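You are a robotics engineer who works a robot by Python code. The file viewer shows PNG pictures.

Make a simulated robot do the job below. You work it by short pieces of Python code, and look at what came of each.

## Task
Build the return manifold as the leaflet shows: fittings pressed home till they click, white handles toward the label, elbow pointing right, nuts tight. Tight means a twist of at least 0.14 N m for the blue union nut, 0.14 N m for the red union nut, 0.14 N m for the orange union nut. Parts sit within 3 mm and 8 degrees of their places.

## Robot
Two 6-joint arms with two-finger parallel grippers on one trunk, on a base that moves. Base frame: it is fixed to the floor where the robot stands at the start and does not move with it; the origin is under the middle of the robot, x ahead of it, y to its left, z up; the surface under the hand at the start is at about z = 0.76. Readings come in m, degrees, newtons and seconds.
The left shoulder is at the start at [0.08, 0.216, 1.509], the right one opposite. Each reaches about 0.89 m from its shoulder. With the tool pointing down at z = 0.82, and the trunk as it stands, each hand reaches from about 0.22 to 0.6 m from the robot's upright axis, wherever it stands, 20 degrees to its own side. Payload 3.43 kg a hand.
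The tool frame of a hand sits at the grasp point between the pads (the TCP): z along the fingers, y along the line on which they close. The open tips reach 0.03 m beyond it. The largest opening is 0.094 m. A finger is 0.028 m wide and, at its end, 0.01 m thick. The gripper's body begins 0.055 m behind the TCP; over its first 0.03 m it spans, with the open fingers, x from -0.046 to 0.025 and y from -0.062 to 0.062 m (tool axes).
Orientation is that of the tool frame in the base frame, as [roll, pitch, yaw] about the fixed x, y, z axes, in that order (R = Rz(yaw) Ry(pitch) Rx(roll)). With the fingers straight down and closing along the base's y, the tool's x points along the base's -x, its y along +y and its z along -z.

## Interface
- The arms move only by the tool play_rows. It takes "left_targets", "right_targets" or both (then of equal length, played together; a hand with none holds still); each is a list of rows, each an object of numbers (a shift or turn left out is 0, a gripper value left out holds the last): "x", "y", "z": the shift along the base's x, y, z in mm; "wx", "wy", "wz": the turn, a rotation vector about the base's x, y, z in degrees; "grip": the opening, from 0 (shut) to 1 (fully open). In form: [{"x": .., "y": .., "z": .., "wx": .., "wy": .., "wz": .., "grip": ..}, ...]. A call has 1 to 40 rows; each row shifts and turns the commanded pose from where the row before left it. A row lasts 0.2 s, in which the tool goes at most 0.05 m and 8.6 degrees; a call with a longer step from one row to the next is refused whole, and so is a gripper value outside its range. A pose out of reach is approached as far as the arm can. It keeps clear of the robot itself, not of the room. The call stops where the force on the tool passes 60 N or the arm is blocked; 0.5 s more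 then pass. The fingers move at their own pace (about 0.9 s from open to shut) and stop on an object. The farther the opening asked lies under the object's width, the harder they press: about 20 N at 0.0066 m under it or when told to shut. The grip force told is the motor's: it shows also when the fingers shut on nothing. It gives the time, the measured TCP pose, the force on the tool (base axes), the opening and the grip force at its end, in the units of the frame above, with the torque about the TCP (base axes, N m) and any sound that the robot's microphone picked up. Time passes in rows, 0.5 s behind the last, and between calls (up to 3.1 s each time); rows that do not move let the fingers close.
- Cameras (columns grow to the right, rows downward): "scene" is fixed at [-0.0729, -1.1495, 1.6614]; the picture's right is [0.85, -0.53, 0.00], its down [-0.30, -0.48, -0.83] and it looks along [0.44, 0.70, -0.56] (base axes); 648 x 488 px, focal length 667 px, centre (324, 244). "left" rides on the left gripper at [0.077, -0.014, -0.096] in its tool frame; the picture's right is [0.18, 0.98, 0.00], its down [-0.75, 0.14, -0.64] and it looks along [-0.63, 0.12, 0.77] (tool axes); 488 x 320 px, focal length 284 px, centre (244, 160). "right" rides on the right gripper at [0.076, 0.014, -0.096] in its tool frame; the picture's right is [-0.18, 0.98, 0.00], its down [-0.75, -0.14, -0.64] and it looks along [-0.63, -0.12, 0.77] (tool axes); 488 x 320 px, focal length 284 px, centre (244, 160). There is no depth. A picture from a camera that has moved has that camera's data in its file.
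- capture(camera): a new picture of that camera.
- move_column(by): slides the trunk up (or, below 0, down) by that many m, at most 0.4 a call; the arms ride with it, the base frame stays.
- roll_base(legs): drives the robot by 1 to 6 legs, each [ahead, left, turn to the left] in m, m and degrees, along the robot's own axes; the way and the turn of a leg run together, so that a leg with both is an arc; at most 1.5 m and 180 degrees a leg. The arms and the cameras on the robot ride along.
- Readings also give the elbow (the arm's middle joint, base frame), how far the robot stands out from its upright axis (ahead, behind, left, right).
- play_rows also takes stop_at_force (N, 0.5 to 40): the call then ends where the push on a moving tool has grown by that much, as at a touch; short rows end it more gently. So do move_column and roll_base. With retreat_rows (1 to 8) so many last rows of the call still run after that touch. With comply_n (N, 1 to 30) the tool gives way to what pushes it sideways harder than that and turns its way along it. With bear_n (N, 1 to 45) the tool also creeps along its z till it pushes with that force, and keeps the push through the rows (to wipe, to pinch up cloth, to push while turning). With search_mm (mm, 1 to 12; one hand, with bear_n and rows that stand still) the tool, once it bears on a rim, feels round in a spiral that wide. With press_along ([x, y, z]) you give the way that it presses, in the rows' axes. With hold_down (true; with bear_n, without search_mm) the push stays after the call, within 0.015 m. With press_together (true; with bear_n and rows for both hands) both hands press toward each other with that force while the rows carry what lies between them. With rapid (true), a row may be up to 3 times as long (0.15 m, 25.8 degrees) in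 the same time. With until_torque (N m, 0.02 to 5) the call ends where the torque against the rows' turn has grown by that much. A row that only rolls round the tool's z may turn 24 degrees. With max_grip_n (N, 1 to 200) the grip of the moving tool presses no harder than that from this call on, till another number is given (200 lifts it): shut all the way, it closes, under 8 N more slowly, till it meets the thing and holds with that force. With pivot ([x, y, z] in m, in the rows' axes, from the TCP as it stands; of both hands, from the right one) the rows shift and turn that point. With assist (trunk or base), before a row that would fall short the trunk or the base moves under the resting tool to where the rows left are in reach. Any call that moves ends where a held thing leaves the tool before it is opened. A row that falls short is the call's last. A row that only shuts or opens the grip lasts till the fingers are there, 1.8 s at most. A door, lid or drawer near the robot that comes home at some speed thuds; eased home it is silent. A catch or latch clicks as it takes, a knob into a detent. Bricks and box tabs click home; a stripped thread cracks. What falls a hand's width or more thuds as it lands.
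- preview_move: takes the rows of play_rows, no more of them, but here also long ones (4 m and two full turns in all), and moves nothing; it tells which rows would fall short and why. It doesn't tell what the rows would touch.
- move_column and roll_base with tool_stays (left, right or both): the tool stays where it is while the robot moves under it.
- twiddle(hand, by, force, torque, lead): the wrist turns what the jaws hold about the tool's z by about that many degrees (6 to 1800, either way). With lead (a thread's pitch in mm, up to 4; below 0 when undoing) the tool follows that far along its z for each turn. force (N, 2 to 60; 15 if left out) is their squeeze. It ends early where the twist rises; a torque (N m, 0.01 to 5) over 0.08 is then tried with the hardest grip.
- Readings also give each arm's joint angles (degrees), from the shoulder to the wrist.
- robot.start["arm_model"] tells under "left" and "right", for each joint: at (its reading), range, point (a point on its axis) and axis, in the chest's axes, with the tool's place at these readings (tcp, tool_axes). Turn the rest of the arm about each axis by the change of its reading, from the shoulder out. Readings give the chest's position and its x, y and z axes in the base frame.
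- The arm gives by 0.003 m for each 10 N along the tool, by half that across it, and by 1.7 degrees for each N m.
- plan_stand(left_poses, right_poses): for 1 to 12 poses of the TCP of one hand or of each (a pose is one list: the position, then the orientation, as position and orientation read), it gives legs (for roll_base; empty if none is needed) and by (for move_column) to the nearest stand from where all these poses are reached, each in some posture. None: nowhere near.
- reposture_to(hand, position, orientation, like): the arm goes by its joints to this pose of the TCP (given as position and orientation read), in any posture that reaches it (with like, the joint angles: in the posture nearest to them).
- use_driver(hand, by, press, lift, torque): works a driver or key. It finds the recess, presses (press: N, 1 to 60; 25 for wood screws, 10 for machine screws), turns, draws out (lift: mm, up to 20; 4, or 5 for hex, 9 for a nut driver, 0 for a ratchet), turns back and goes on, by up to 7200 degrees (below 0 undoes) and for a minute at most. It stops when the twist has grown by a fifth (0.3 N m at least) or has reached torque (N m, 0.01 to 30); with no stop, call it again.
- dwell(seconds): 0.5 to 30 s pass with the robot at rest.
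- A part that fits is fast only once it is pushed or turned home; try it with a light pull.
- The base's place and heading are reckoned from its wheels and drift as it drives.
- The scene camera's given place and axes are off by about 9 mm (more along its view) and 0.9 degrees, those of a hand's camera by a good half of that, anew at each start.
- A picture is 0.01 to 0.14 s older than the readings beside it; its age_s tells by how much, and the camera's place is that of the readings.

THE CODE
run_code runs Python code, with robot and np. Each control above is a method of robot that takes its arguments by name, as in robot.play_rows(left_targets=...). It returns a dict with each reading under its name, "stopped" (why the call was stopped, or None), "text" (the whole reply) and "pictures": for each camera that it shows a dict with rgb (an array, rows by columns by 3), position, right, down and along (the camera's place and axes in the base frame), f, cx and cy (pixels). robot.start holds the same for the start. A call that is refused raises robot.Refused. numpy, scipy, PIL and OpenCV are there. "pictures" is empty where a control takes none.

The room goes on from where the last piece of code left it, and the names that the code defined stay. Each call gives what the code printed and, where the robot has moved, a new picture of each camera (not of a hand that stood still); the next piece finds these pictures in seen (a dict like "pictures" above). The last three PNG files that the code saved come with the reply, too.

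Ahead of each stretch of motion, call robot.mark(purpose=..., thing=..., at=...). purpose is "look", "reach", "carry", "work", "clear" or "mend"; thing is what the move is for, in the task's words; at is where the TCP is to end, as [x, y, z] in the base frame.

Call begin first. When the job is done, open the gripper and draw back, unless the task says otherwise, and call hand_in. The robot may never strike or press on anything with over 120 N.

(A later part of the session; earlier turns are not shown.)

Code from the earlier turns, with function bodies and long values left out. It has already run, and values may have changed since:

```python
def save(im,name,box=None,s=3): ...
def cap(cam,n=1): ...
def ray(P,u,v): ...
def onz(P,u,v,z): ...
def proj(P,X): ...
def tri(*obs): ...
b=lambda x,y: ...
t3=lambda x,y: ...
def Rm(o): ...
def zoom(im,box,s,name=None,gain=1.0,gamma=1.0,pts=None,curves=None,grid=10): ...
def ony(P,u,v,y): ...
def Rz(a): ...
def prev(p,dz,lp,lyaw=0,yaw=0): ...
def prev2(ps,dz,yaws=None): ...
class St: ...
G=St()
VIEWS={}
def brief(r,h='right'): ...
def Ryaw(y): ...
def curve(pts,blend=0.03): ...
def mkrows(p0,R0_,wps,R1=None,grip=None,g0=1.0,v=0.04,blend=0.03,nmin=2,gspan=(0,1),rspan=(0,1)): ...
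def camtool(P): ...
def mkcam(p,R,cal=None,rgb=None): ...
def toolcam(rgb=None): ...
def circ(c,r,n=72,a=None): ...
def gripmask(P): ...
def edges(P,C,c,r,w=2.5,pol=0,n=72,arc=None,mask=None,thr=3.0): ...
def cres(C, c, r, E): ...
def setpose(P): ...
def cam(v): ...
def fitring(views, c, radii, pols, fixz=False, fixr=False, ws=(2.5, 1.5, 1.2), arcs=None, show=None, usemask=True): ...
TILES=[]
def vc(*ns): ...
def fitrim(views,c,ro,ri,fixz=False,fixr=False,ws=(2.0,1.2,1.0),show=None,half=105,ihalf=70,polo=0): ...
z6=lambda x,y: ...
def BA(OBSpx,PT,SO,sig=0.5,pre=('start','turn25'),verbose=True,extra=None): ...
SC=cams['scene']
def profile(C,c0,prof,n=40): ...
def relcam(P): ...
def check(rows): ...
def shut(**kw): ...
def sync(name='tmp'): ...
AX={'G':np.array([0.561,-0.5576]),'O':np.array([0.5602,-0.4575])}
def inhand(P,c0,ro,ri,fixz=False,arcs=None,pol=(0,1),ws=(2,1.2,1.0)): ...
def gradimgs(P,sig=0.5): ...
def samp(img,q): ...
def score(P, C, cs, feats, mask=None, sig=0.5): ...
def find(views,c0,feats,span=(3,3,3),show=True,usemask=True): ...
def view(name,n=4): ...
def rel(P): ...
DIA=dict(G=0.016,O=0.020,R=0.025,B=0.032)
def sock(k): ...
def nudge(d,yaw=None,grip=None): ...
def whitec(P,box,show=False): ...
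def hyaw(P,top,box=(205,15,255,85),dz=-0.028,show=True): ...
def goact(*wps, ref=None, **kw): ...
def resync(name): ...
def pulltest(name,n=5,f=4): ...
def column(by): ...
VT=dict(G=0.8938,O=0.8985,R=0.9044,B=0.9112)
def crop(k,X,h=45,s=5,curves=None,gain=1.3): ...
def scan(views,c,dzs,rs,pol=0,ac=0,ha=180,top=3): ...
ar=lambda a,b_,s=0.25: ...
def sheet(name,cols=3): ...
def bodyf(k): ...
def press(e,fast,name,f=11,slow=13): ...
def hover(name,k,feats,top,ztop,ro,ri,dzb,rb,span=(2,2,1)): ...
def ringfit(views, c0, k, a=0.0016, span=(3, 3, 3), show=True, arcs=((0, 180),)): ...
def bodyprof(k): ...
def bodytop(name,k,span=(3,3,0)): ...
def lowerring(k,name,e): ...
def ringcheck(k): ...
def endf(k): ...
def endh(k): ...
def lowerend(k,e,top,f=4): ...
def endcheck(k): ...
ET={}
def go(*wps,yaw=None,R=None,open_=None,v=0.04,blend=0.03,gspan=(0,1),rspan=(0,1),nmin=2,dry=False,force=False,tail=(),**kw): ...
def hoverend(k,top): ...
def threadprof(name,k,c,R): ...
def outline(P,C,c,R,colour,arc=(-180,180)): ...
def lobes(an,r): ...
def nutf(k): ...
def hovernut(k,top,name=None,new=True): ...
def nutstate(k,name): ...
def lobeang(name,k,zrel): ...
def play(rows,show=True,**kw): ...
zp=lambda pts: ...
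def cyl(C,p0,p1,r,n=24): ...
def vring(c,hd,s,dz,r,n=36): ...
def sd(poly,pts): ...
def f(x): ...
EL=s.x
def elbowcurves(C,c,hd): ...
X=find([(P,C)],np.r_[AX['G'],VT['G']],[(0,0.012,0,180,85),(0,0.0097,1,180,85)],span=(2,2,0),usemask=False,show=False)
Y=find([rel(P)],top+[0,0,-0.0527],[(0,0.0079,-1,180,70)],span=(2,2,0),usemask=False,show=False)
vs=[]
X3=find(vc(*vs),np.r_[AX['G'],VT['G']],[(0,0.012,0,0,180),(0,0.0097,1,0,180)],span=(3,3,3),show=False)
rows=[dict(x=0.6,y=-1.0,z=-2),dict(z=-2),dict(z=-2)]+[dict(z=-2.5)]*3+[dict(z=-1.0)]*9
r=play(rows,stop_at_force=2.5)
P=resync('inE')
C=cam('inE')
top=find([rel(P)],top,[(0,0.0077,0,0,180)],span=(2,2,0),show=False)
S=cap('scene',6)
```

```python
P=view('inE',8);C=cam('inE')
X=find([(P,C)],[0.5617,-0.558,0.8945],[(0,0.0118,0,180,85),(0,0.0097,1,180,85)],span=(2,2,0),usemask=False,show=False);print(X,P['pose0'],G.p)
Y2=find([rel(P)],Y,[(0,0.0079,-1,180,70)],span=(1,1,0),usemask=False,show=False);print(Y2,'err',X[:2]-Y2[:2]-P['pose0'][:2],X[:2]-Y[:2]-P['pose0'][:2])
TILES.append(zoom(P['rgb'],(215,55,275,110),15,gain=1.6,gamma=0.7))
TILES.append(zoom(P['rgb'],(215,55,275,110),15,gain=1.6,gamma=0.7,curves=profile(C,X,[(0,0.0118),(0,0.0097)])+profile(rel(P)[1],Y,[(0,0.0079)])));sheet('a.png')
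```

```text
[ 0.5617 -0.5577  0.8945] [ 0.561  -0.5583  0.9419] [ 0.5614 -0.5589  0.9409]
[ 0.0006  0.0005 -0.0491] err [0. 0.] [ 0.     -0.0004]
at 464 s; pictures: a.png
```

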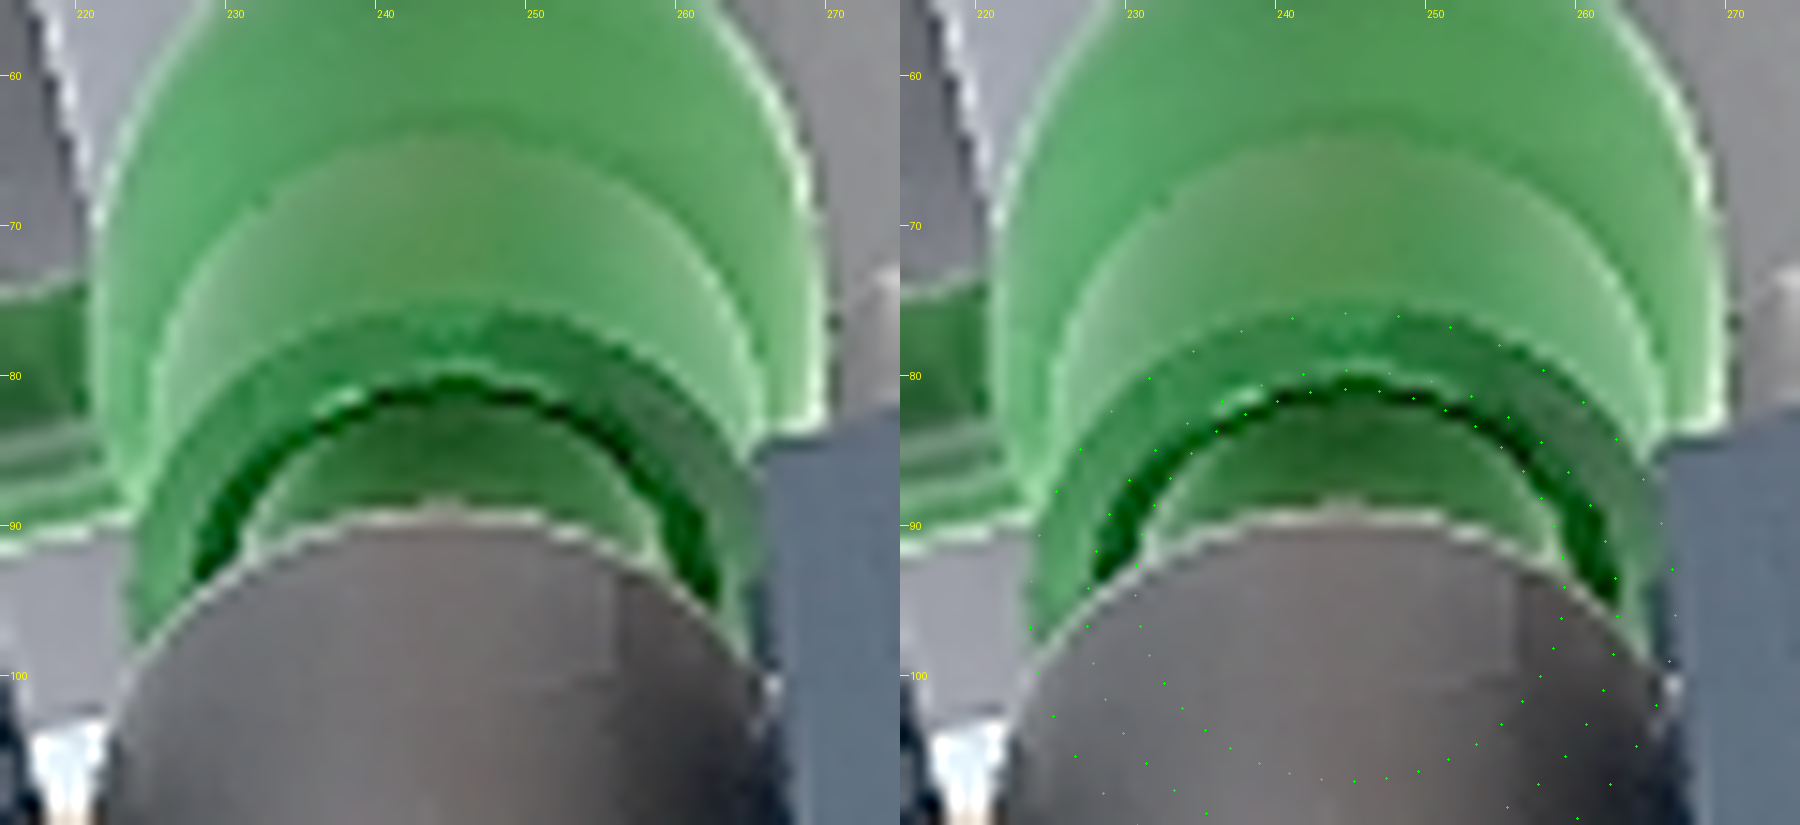

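```python
robot.mark(purpose='work',thing='elbow',at=[0.5612,-0.5586,0.929])
P=press(np.array([-0.0002,0.0003]),5,'inE2',f=11,slow=13)
top=find([rel(P)],top,[(0,0.0077,0,0,180)],span=(2,2,0),show=False);print('rel',top,'abs',top+P['pose0'],'leg bottom',top[2]+P['pose0'][2]-0.0387)
zoom(P['rgb'],(185,30,305,230),5,'a.png',gain=1.4,gamma=0.75,curves=elbowcurves(rel(P)[1],top,EL[0]));
```

```text
press: None of 15 heard snap [0.5611, -0.5605, 0.9307] [179.9, 0.1, 90.4] [1.0, -0.3, 10.6] 0.0232
rel [0.0002 0.0006 0.0036] abs [ 0.5619 -0.558   0.9349] leg bottom 0.8962324792884687
at 467 s; pictures: scene, right, a.png
```

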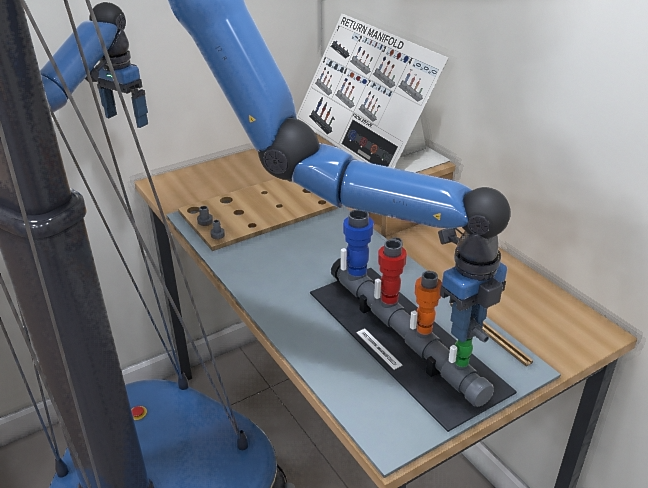

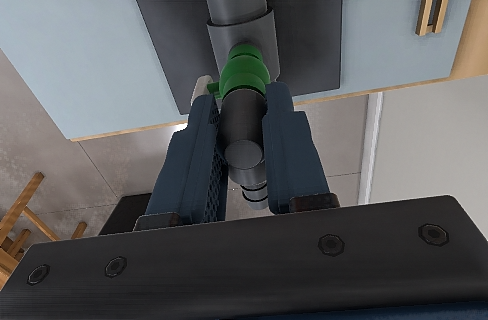

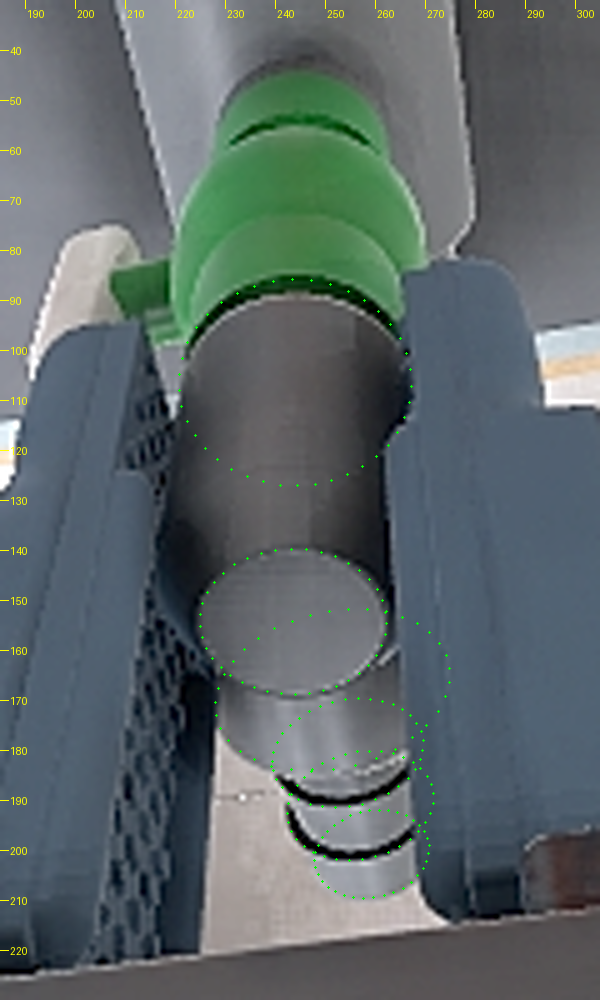

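```python
z0=G.last['right_position'][2]
r=play([dict(z=2.0)]*2+[dict(z=1.0)]*8,stop_at_force=15)
print('rose',round((r['right_position'][2]-z0)*1000,1),r.get('heard'))
P=resync('pullE');t2=find([rel(P)],top,[(0,0.0077,0,0,180)],span=(2,2,0),show=False);print(t2,P['pose0'])
zoom(P['rgb'],(185,30,305,230),5,'a.png',gain=1.4,gamma=0.75,curves=elbowcurves(rel(P)[1],t2,EL[0]));
```

```text
stopped=None | clock=469.4 | position=[0.5611, -0.5598, 0.9367] | orientation=[179.9, 0.1, 90.4] | force=[0.1, 1.0, -0.3] | ft_torque=[-0.03, 0.0, 0.02] | opening=0.0232 | grip_force=19.9 | joint angles=[80.5, 20.6, 0.0, 69.8, -0.1, -90.1, 34.0] | right joints allow a turn about the tool's z of=[130.0, -200.0] | chest position=[0.1276, -0.0012, 1.5049] | heard=pop
   cmd [ 0.5612 -0.5587  0.9423]
rose 6.0 pop
[0.0003 0.0007 0.0036] [ 0.5612 -0.5588  0.9373]
at 469 s; pictures: scene, right, a.png
```

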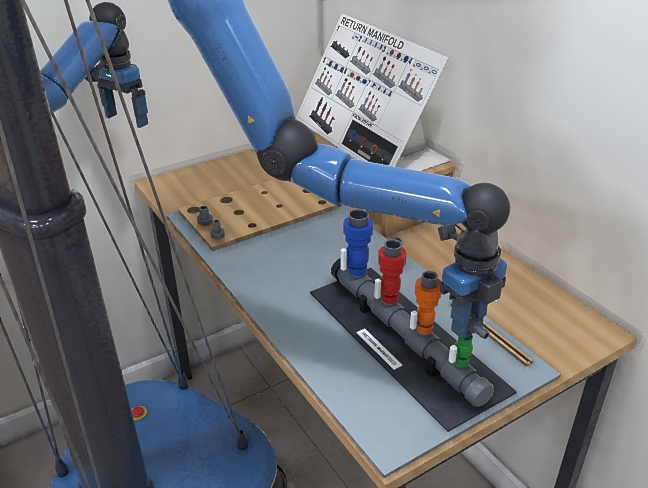

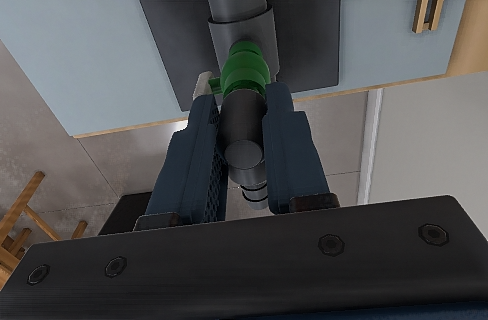

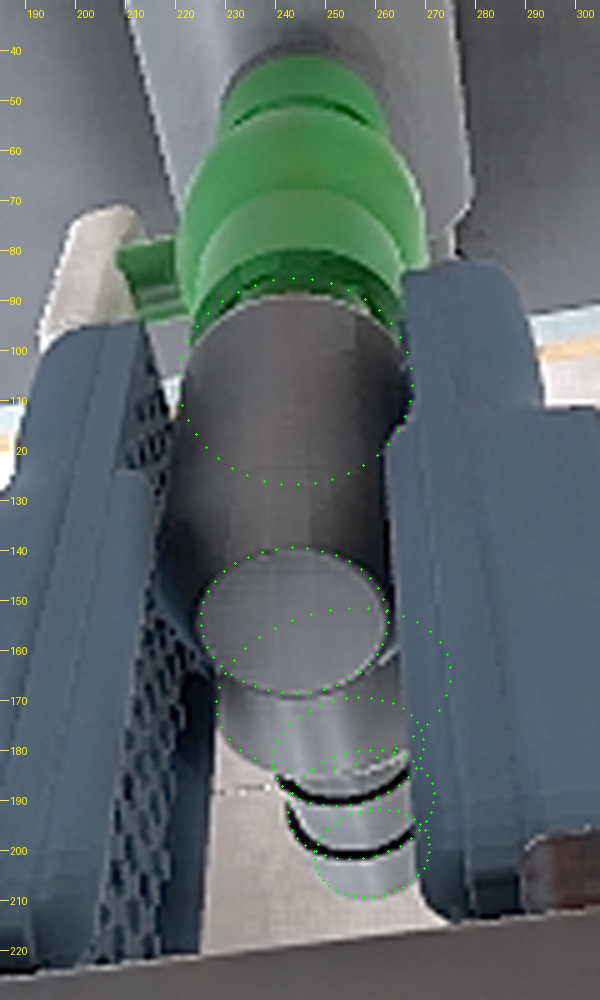

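```python
S=cap('scene',8)
TILES.append(zoom(S['rgb'],(440,315,490,375),12,gain=1.4,gamma=0.8))
for k in('inE','inE2','pullE'):
    C=cam(k);print(k,VIEWS[k]['pose0'],find(vc(k),[0.5617,-0.558,0.8945],[(0,0.0118,0,180,75)],span=(1,0,4),usemask=False,show=False))
    TILES.append(zoom(VIEWS[k]['rgb'],(205,30,280,105),8,gain=1.5,gamma=0.75,curves=profile(C,np.array([0.5617,-0.558,0.8945]),[(0,0.0118),(-0.016,0.0118),(-0.041,0.012)])))
sheet('a.png')
```

```text
inE [ 0.561  -0.5583  0.9419] [ 0.5617 -0.558   0.8929]
inE2 [ 0.5617 -0.5586  0.9313] [ 0.5621 -0.558   0.8947]
pullE [ 0.5612 -0.5588  0.9373] [ 0.562  -0.558   0.8951]
at 469 s; pictures: a.png
```

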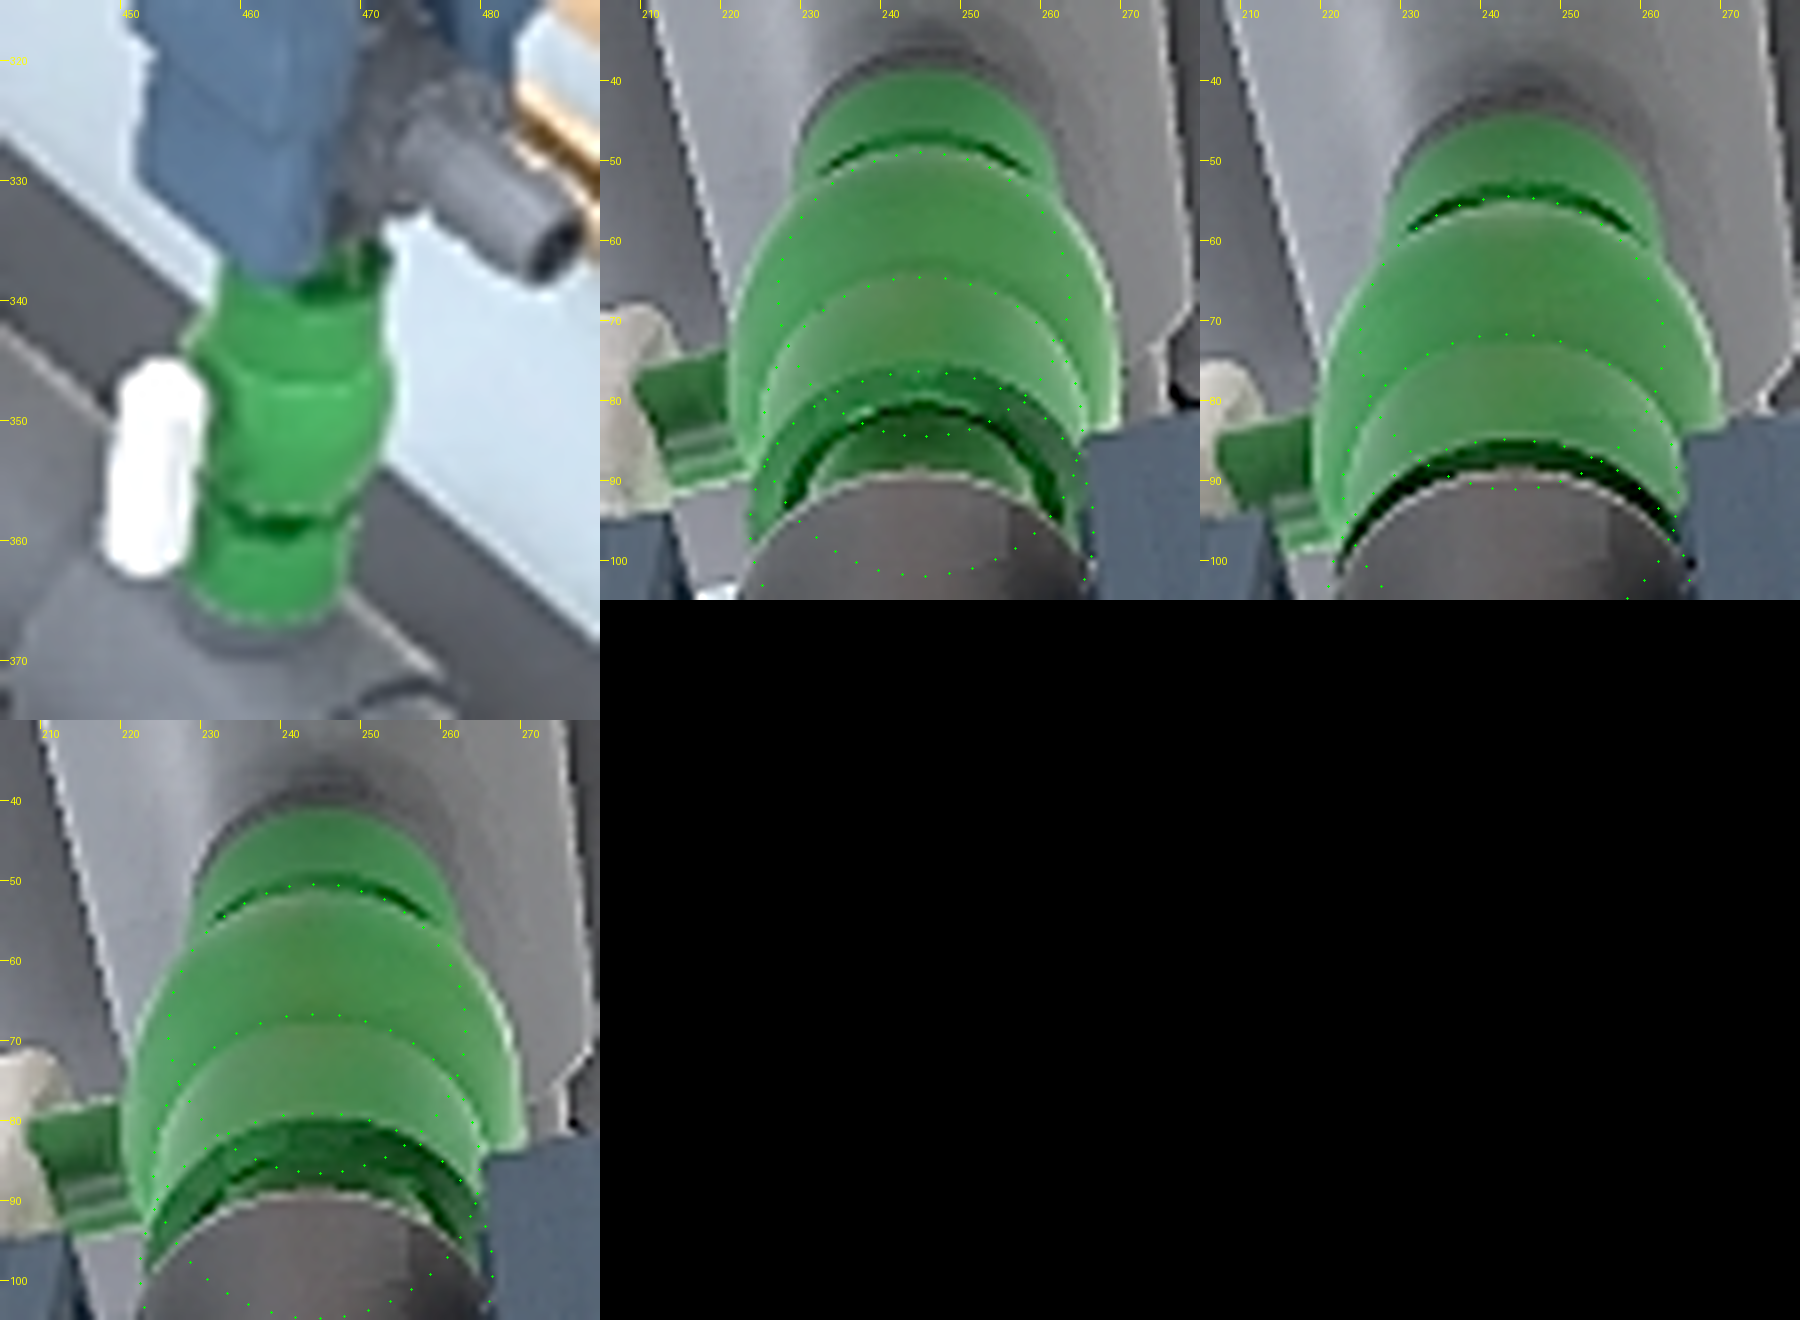

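```python
robot.mark(purpose='mend',thing='elbow',at=[0.5612,-0.5586,0.931])
r=play([dict(z=4.0),dict(z=4.0),dict(z=2.5)]);print(r.get('heard'))
P=view('upE')
rows=[dict(z=-2.5)]*4+[dict(z=-1.0)]*17
r=play(rows,stop_at_force=12);P=resync('inE3');print(r.get('heard'),P['pose0'])
t2=find([rel(P)],top,[(0,0.0077,0,0,180)],span=(2,2,0),show=False);print(t2)
zoom(P['rgb'],(185,30,305,230),5,'a.png',gain=1.4,gamma=0.75,curves=elbowcurves(rel(P)[1],t2,EL[0]));
```

```text
stopped=None | clock=470.4 | position=[0.5605, -0.5592, 0.9471] | orientation=[180.0, 0.0, 90.4] | force=[-0.7, 0.2, -0.8] | ft_torque=[0.02, 0.01, 0.03] | opening=0.0232 | grip_force=19.7 | joint angles=[80.5, 20.6, 0.0, 71.4, -0.1, -91.9, 33.9] | right joints allow a turn about the tool's z of=[130.0, -200.0] | chest position=[0.1276, -0.0015, 1.5048]
   cmd [ 0.5612 -0.5587  0.9468]
None
stopped=stopped in row 18 (right hand): the force on the tool changed by as much as was asked; the commanded pose now lies on the row's line, as far along as the tool got | clock=474.6 | position=[0.562, -0.5594, 0.9311] | orientation=[180.0, 0.1, 90.4] | force=[-0.1, -0.3, 1.7] | ft_torque=[-0.04, -0.01, 0.02] | opening=0.0232 | grip_force=19.8 | joint angles=[80.4, 20.9, 0.0, 68.2, -0.1, -88.9, 34.0] | right joints allow a turn about the tool's z of=[130.0, -200.0] | chest position=[0.1272, -0.0008, 1.5048] | heard=snap | stopped in row 18 (right hand)=the force on the tool changed by as much as was asked; the commanded pose now lies on the row's line, as far along as the tool got
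   cmd [ 0.5612 -0.5587  0.9198]
snap [ 0.5619 -0.5583  0.9316]
[0.0002 0.0006 0.0036]
at 475 s; pictures: scene, right, a.png
```

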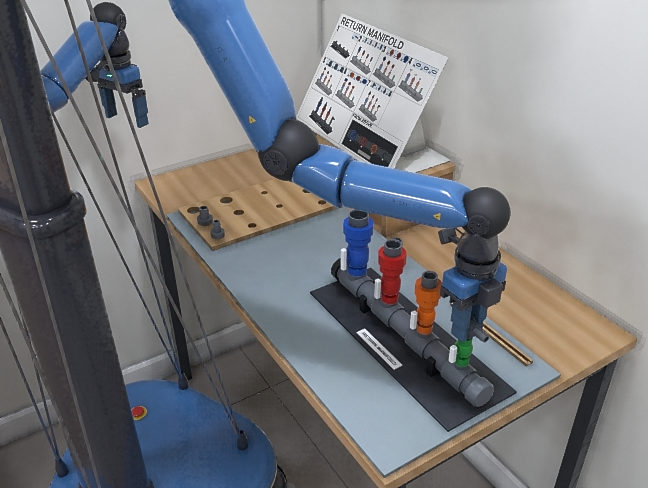

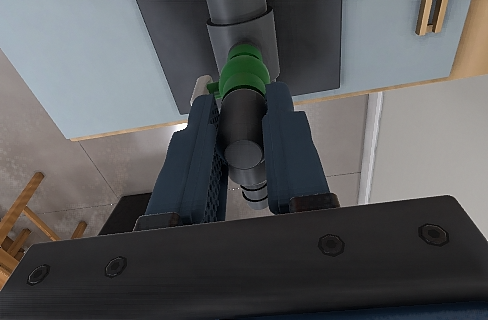

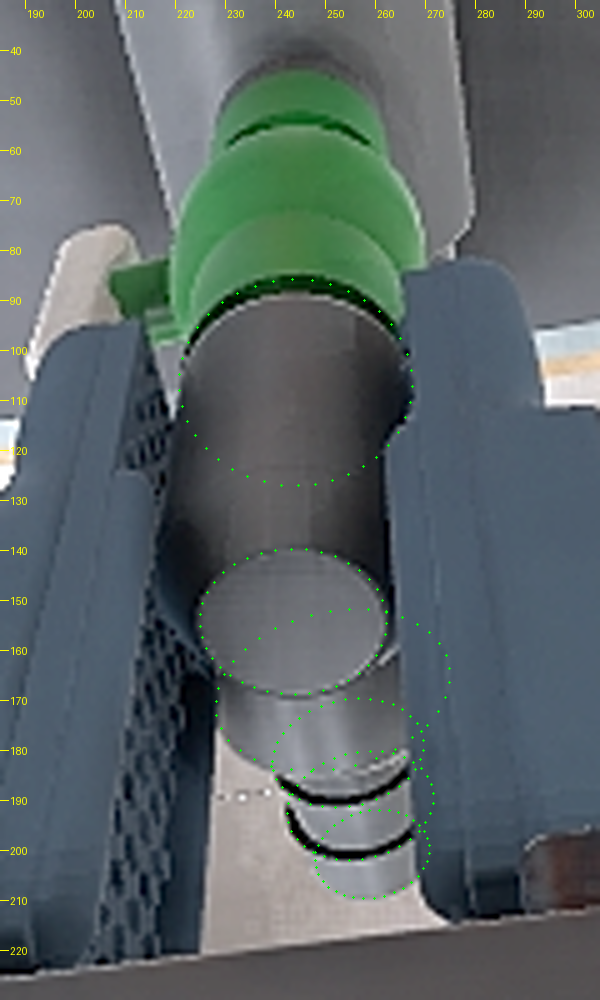

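```python
robot.mark(purpose='work',thing='elbow',at=[0.5612,-0.5586,0.932])
ok=pulltest('pullE2',n=6,f=4);P=VIEWS['pullE2'];print(P['pose0'])
zoom(P['rgb'],(185,30,305,230),5,'a.png',gain=1.4,gamma=0.75,curves=elbowcurves(rel(P)[1],t2,EL[0]));
```

```text
pull: stopped in row 4 (ri rose 0.0 [-1.3, 1.1, -1.4] None HOLDS
[ 0.562  -0.5585  0.9316]
at 476 s; pictures: scene, a.png
```

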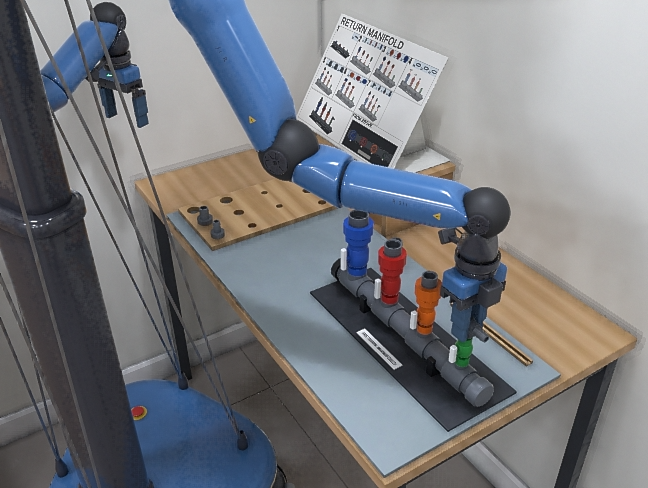

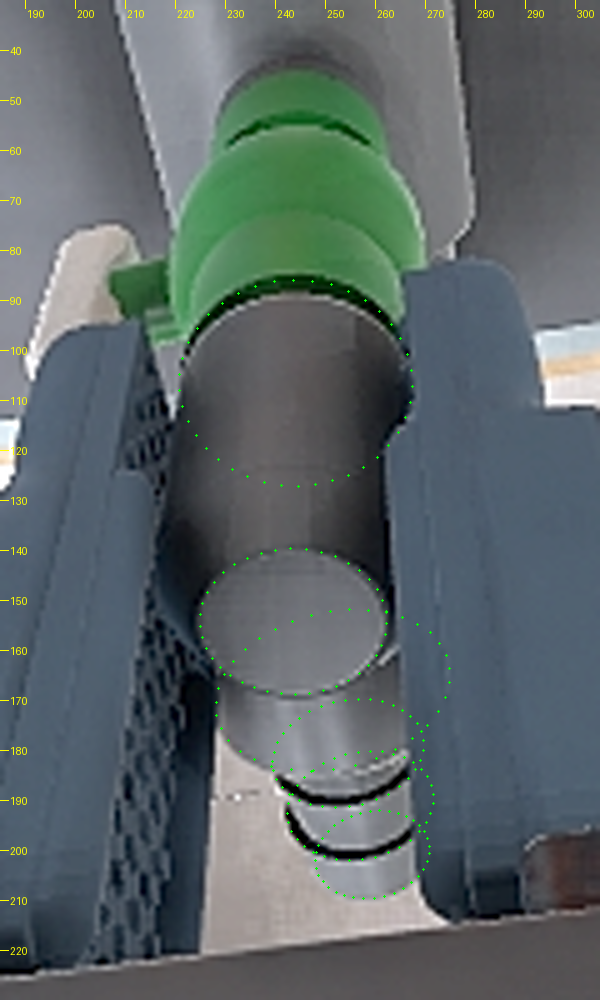

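```python
S=cap('scene',8)
TO=onz(SC,*(np.array([180,170])+np.array([289,410])/8),0.826);TR=onz(SC,*(np.array([180,170])+np.array([187,300])/8),0.826);print(TO,TR)
def seenin(X,dmax=0.35,after='stand'):
    out=[]
    for k,P_ in VIEWS.items():
        if 'pose0' not in P_ or k=='tmp' or list(VIEWS).index(k)<list(VIEWS).index(after):continue
        C_=cam(k);d=X-C_['position']
        if d@C_['along']<0.02:continue
        u,v=proj(C_,X)
        if 3<u<485 and 3<v<230 and not gripmask(P_)[int(v),int(u)] and np.linalg.norm(d)<dmax:out.append(k)
    return out
for X in(TO,TR):
    for dz in(0,-0.03):
        print(dz,seenin(X+[0,0,dz],0.5))
    for k in seenin(X+[0,0,-0.03],0.5)[:8]:crop(k,X+[0,0,-0.02],h=45,s=4,curves=lambda C:profile(C,X,[(0,0.009),(-0.029,0.016)]))
sheet('a.png')
```

```text
[0.3994 0.0977 0.826 ] [0.399 0.17  0.826]
0 []
-0.03 []
0 []
-0.03 []
at 476 s; pictures: none, as the robot has not moved
```

```python
robot.mark(purpose='clear',thing='elbow',at=[0.5612,-0.5586,1.0])
G.p[2]=VIEWS['pullE2']['pose0'][2]
play([dict(grip=0.055/0.094)])
P=view('relE')
T=np.array([0.400,0.102,0.826])
rows=go([G.p[0],G.p[1],1.01],[0.62,-0.40,1.015],[0.625,-0.15,1.015],[0.55,0.04,0.98],[T[0],T[1],0.93],[T[0],T[1],0.875],yaw=-45,rspan=(0.15,0.9),v=0.045,tail=(4,2),dry=True)
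assert check(rows) is None
robot.mark(purpose='reach',thing='hose tail for the orange union',at=[0.40,0.102,0.812])
play(rows)
P=view('hovtO');C=cam('hovtO')
crop('hovtO',T+[0,0,-0.02],h=50,s=8,curves=lambda C:profile(C,T,[(0,0.009),(-0.029,0.016)]));crop('relE',np.array([0.5617,-0.565,0.925]),h=70,s=5);sheet('a.png')
```

```text
stopped=None | clock=476.9 | position=[0.5618, -0.5595, 0.9316] | orientation=[180.0, 0.1, 90.4] | force=[-0.3, 0.3, 0.7] | mean force=[-0.01, -0.09, -0.86] | ft_torque=[0.0, -0.04, 0.01] | opening=0.0555 | grip_force=0.1 | joint angles=[80.5, 20.8, 0.0, 68.4, -0.1, -89.1, 34.0] | right joints allow a turn about the tool's z of=[130.0, -200.0] | chest position=[0.1277, -0.0014, 1.5049]
   cmd [ 0.5612 -0.5587  0.9316]
25 rows None
stopped=None | clock=482.3 | position=[0.3996, 0.1011, 0.874] | orientation=[-179.8, -0.1, 134.6] | force=[-0.1, 0.0, 0.7] | ft_torque=[0.02, 0.01, 0.01] | opening=0.0555 | grip_force=0.2 | joint angles=[-42.5, -10.1, 0.0, 95.7, 0.1, -85.8, 112.7] | right joints allow a turn about the tool's z of=[60.0, -280.0] | chest position=[0.1274, -0.0012, 1.5048]
   cmd [0.4   0.102 0.875]
at 482 s; pictures: scene, right, a.png
```

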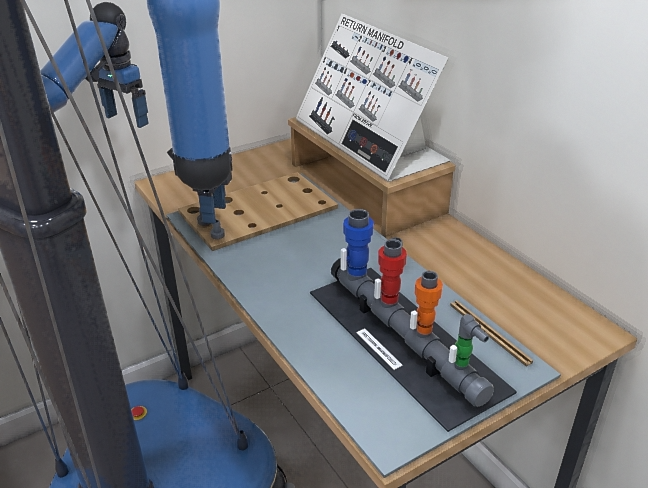

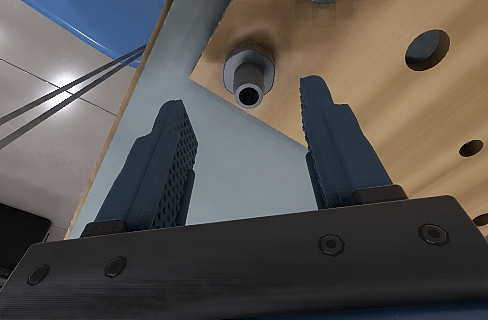

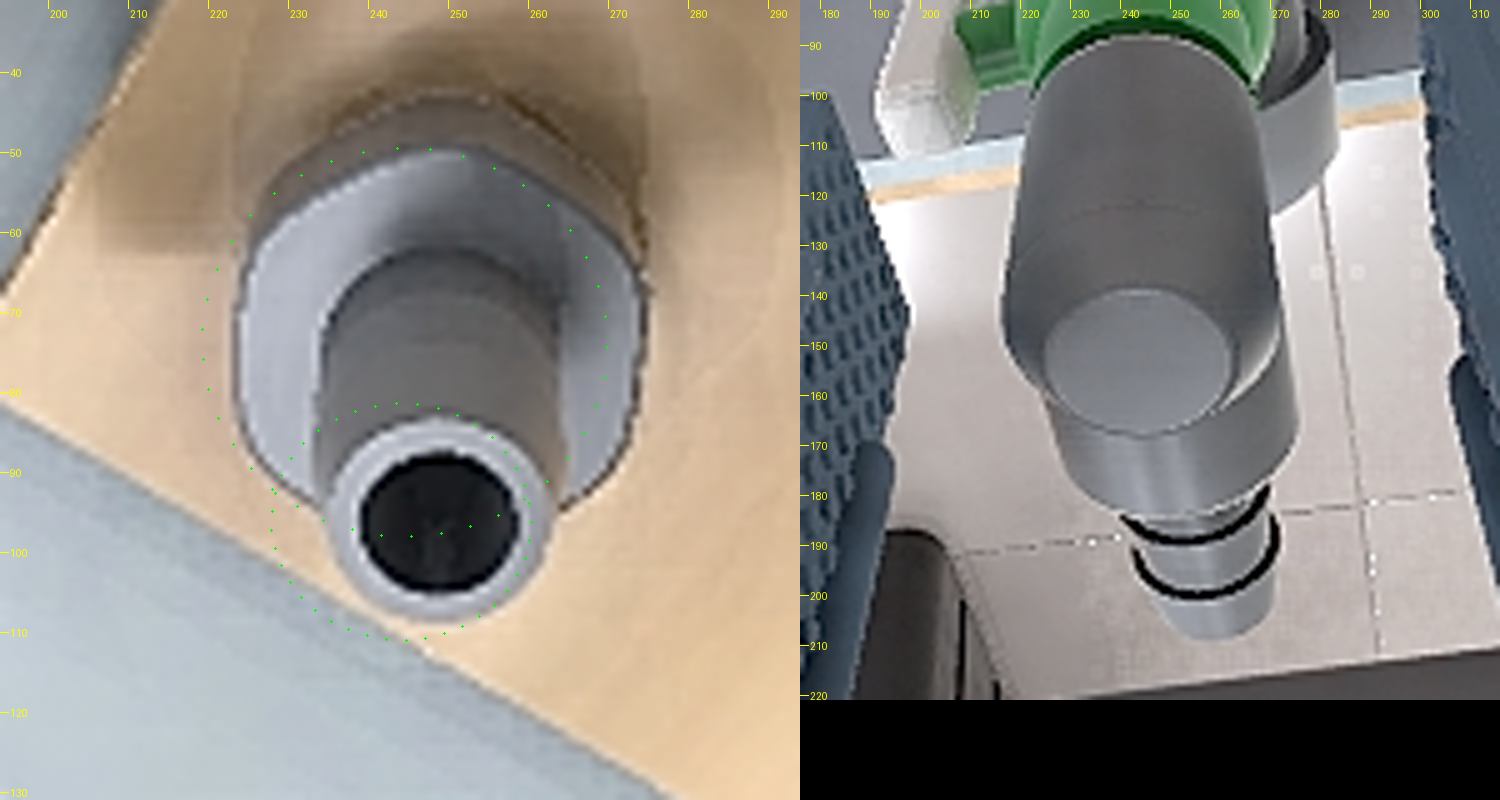

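```python
P=view('hovtO',8);C=cam('hovtO')
T0=onz(C,248.8,96.3,0.826)
c,rr,rms,nn=fitring([(P,C)],T0,[0.0055,0.0078],[1,-1],fixz=True,usemask=False);print(c,rr,rms,P['pose0'])
TO=c
zp=lambda pts:np.array([[194+x/8,31+y/8] for x,y in pts])
col=zp([(236,330),(240,280),(255,235),(290,202),(340,175),(400,152),(450,148),(500,163),(560,200),(610,232),(638,275),(643,330),(637,400),(620,460),(585,497),(300,495),(260,455),(240,400)])
for z in(0.7955,0.7975,0.7995):
    Q=np.array([onz(C,u,v,z) for u,v in col])[:,:2]-c[:2];a=np.arctan2(Q[:,1],Q[:,0]);r_=np.linalg.norm(Q,axis=1)
    A=np.stack([np.ones_like(a),np.cos(a),np.sin(a),np.cos(6*a),np.sin(6*a)],1);x=np.linalg.lstsq(A,r_,rcond=None)[0];print(z,np.round(x*1000,2),'corner at',np.degrees(np.arctan2(x[4],x[3]))/6,np.round(np.std(A@x-r_)*1000,2))
print(onz(C,249.5,42.5,0.7845)-c, np.linalg.norm((onz(C,249.5,42.5,0.7845)-c)[:2]))
```

```text
[0.4021 0.1036 0.826 ] [0.0055 0.0077] 0.11 [0.4    0.1022 0.8747]
0.7955 [16.61  0.77 -1.18  0.43 -0.01] corner at -0.21489587193249624 0.27
0.7975 [16.44  0.28 -0.45  0.44  0.02] corner at 0.36199560391279456 0.26
0.7995 [16.24 -0.21  0.28  0.43  0.03] corner at 0.6894100881288341 0.26
[-0.0086  0.0135 -0.0415] 0.016003407961173128
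at 482 s; pictures: none, as the robot has not moved
```

```python
go([TO[0],TO[1],0.855],[TO[0],TO[1],0.8135],yaw=-60,open_=0.05,v=0.03,tail=(3,1.5))
def tailf(k):
    ri,ro={'O':(0.0055,0.0077),'R':(0.008,0.0102),'B':(0.0113,0.0135)}[k];return [(0,ri,1,0,180),(0,ro,0,0,180)]
P=view('gtO');top=find([rel(P)],TO-P['pose0'],tailf('O'),span=(3,3,3));print('rel',top,'pose',P['pose0'],'abs',top+P['pose0'])
crop('gtO',TO+[0,0,-0.015],h=60,s=6);sheet('a.png')
```

```text
stopped=None | clock=483.4 | position=[0.4011, 0.1038, 0.813] | orientation=[-179.8, 0.0, 119.6] | force=[0.0, 0.6, -0.3] | ft_torque=[-0.02, 0.01, -0.01] | opening=0.0503 | grip_force=0.0 | joint angles=[-42.3, -7.0, 0.0, 81.2, 0.1, -74.3, 127.5] | right joints allow a turn about the tool's z of=[40.0, -300.0] | chest position=[0.1275, -0.0012, 1.5048]
   cmd [0.4021 0.1036 0.8135]
rel [ 0.0004 -0.0007  0.0129] pose [0.401  0.1044 0.8134] abs [0.4014 0.1038 0.8263]
at 483 s; pictures: scene, right, a.png
```

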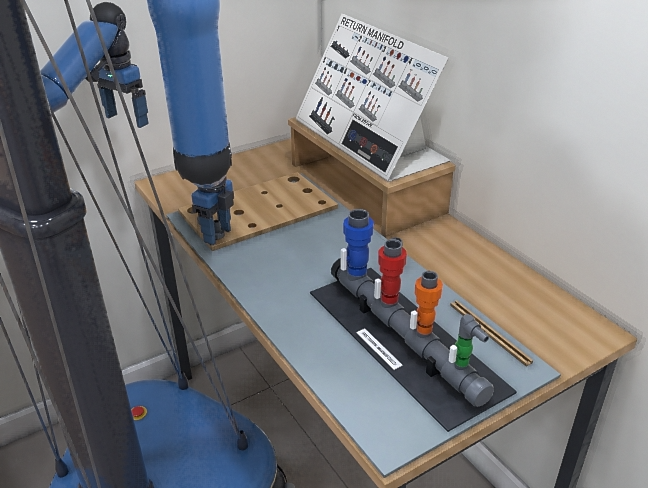

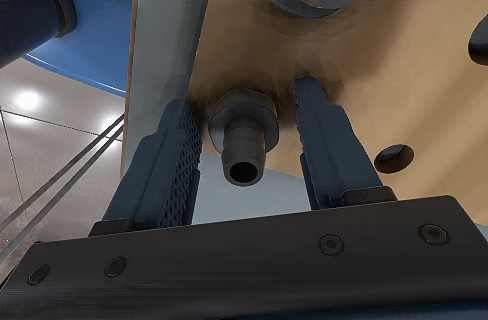

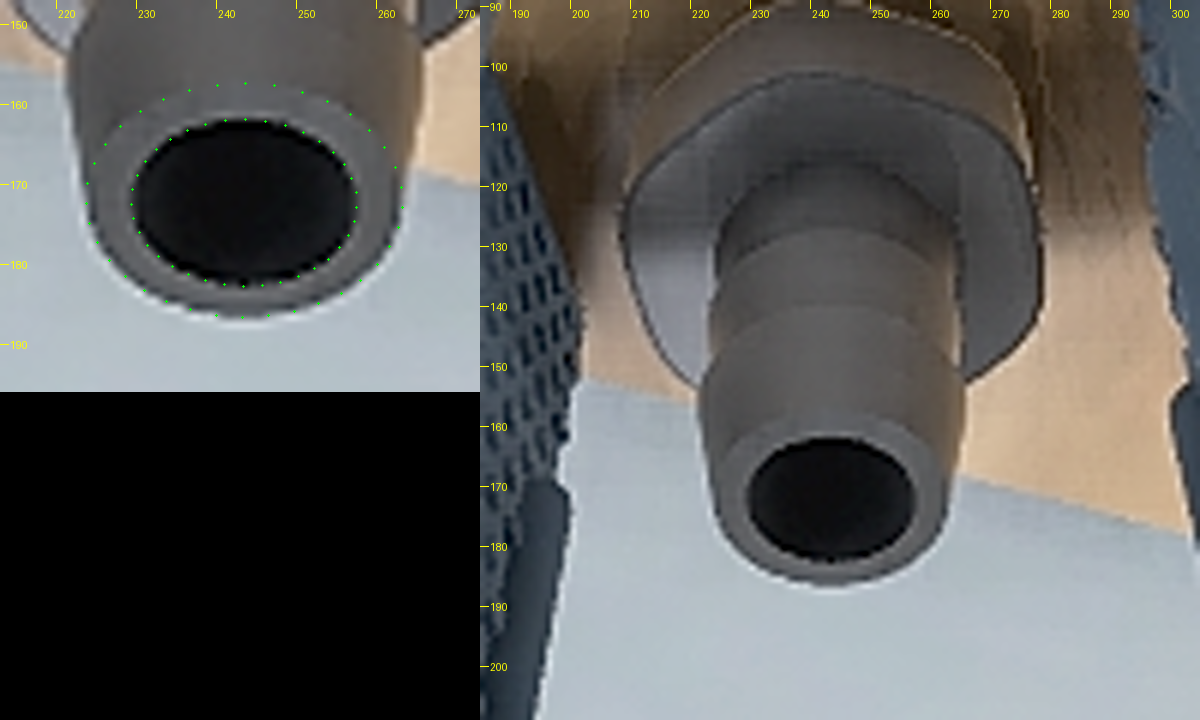

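```python
play([dict(grip=0.0)])
if G.last['right_grip_force']<15: shut()
P=view('gtO2');top=find([rel(P)],top,tailf('O'),span=(2,2,2),show=False);print('rel',top,'pose',P['pose0'],'abs',top+P['pose0'])
robot.mark(purpose='carry',thing='hose tail for the orange union',at=[0.5615,-0.458,0.987])
ET['O']=np.array([0.5615,-0.4579,0.9583]);t=ET['O'][:2]-top[:2]
go([G.p[0],G.p[1],0.875],[0.55,0.04,0.98],[0.63,-0.15,1.022],[0.62,-0.38,1.022],[t[0],t[1],1.027],[t[0],t[1],1.006],v=0.036,blend=0.025,tail=(3,2,1))
P=view('overtO',8);C=cam('overtO');top=find([rel(P)],top,tailf('O'),span=(2,2,4),show=False);print('rel',top,'pose',P['pose0'],'err',ET['O'][:2]-top[:2]-P['pose0'][:2])
zoom(P['rgb'],(195,40,295,195),6,'a.png',gain=1.4,gamma=0.75,curves=profile(C,ET['O'],[(0,0.014),(0,0.0117)])+profile(rel(P)[1],top,[(0,0.0077),(-0.0555,0.0099)]));
```

```text
stopped=None | clock=484.7 | position=[0.4012, 0.1038, 0.8134] | orientation=[-179.8, 0.0, 119.6] | force=[0.5, 0.3, 0.6] | mean force=[-0.15, -0.23, 0.14] | ft_torque=[-0.02, 0.0, 0.01] | opening=0.033 | grip_force=20.5 | joint angles=[-42.3, -7.0, 0.0, 81.3, 0.1, -74.4, 127.4] | right joints allow a turn about the tool's z of=[40.0, -300.0] | chest position=[0.1275, -0.0012, 1.5048]
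   cmd [0.4021 0.1036 0.8135]
rel [ 0.0008 -0.0002  0.0127] pose [0.4011 0.1044 0.8138] abs [0.4019 0.1042 0.8265]
stopped=None | clock=490.5 | position=[0.5595, -0.4604, 1.0048] | orientation=[-179.8, 0.0, 119.6] | force=[0.2, 1.0, -0.8] | ft_torque=[-0.02, 0.02, 0.0] | opening=0.033 | grip_force=20.1 | joint angles=[72.5, 8.1, 0.0, 99.5, -0.1, -107.7, 12.6] | right joints allow a turn about the tool's z of=[160.0, -180.0] | chest position=[0.1275, -0.0015, 1.5048]
   cmd [ 0.5607 -0.4577  1.006 ]
rel [ 0.0008 -0.0001  0.0129] pose [ 0.5594 -0.4588  1.0052] err [0.0013 0.001 ]
at 491 s; pictures: scene, right, a.png
```

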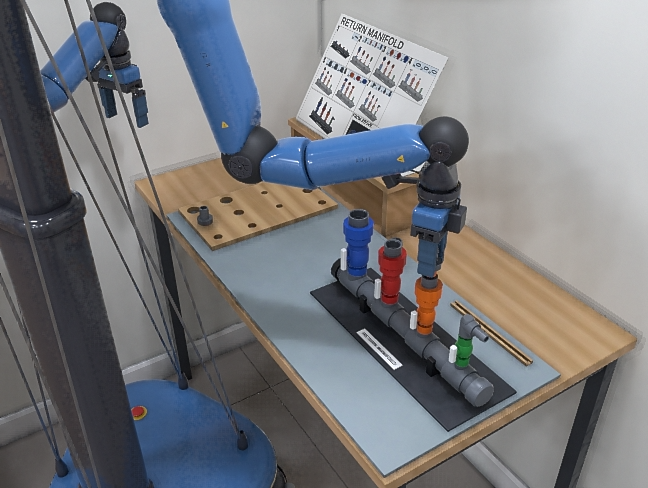

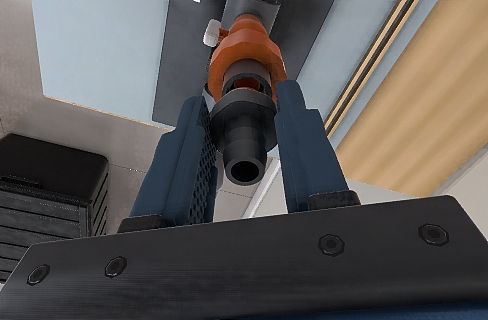

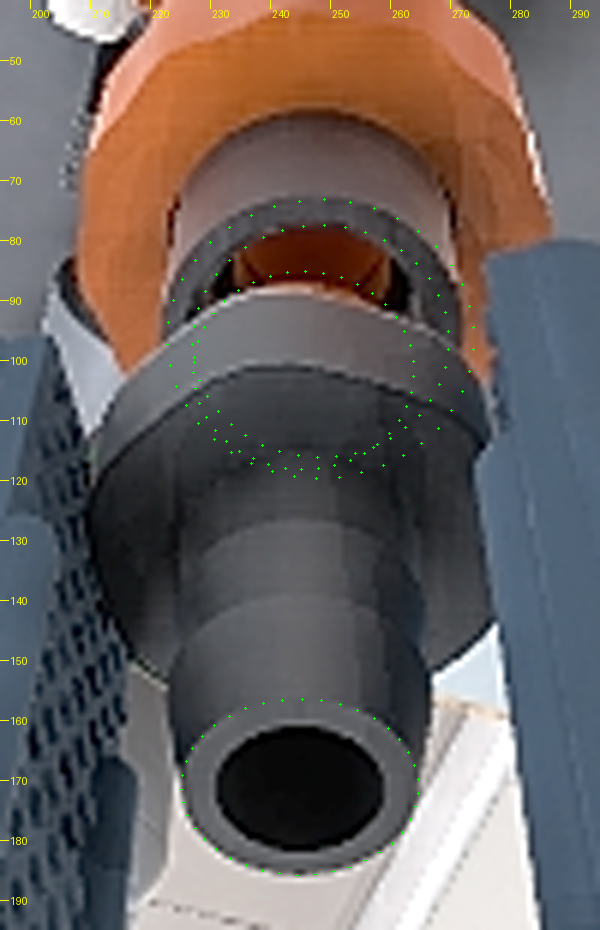

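```python
def overtail(name,k,top,new=False):
    P=view(name,8) if new else VIEWS[name];C=cam(name);r=DIA[k]/2
    X=find([(P,C)],ET[k],[(0,r+0.004,0,180,80),(0,r+0.0017,1,180,70),(-0.0195,r+0.0044,0,180,80)],span=(2,2,0),usemask=False,show=False)
    e=X[:2]-top[:2]-P['pose0'][:2];print('end',X,'err',e,'by axis',ET[k][:2]-top[:2]-P['pose0'][:2],'lag',P['pose0']-P['cmd'])
    TILES.append(zoom(P['rgb'],(195,45,295,135),9,gain=1.6,gamma=0.7,curves=profile(C,X,[(0,r+0.004),(0,r+0.0017)])+profile(rel(P)[1],top,[(-0.0555,r-0.0001)])));return X,e
X,e=overtail('overtO','O',top)
for k in('gtO2','overtO'):TILES.append(zoom(VIEWS[k]['rgb'],(205,80,285,190),6,gain=1.8,gamma=0.7,curves=profile(rel(VIEWS[k])[1],top,[(0,0.0077),(-0.0275,0.0164)])))
sheet('a.png')
```

```text
end [ 0.5605 -0.4579  0.9583] err [0.0003 0.001 ] by axis [0.0013 0.001 ] lag [-0.0013 -0.0011 -0.0008]
at 491 s; pictures: a.png
```

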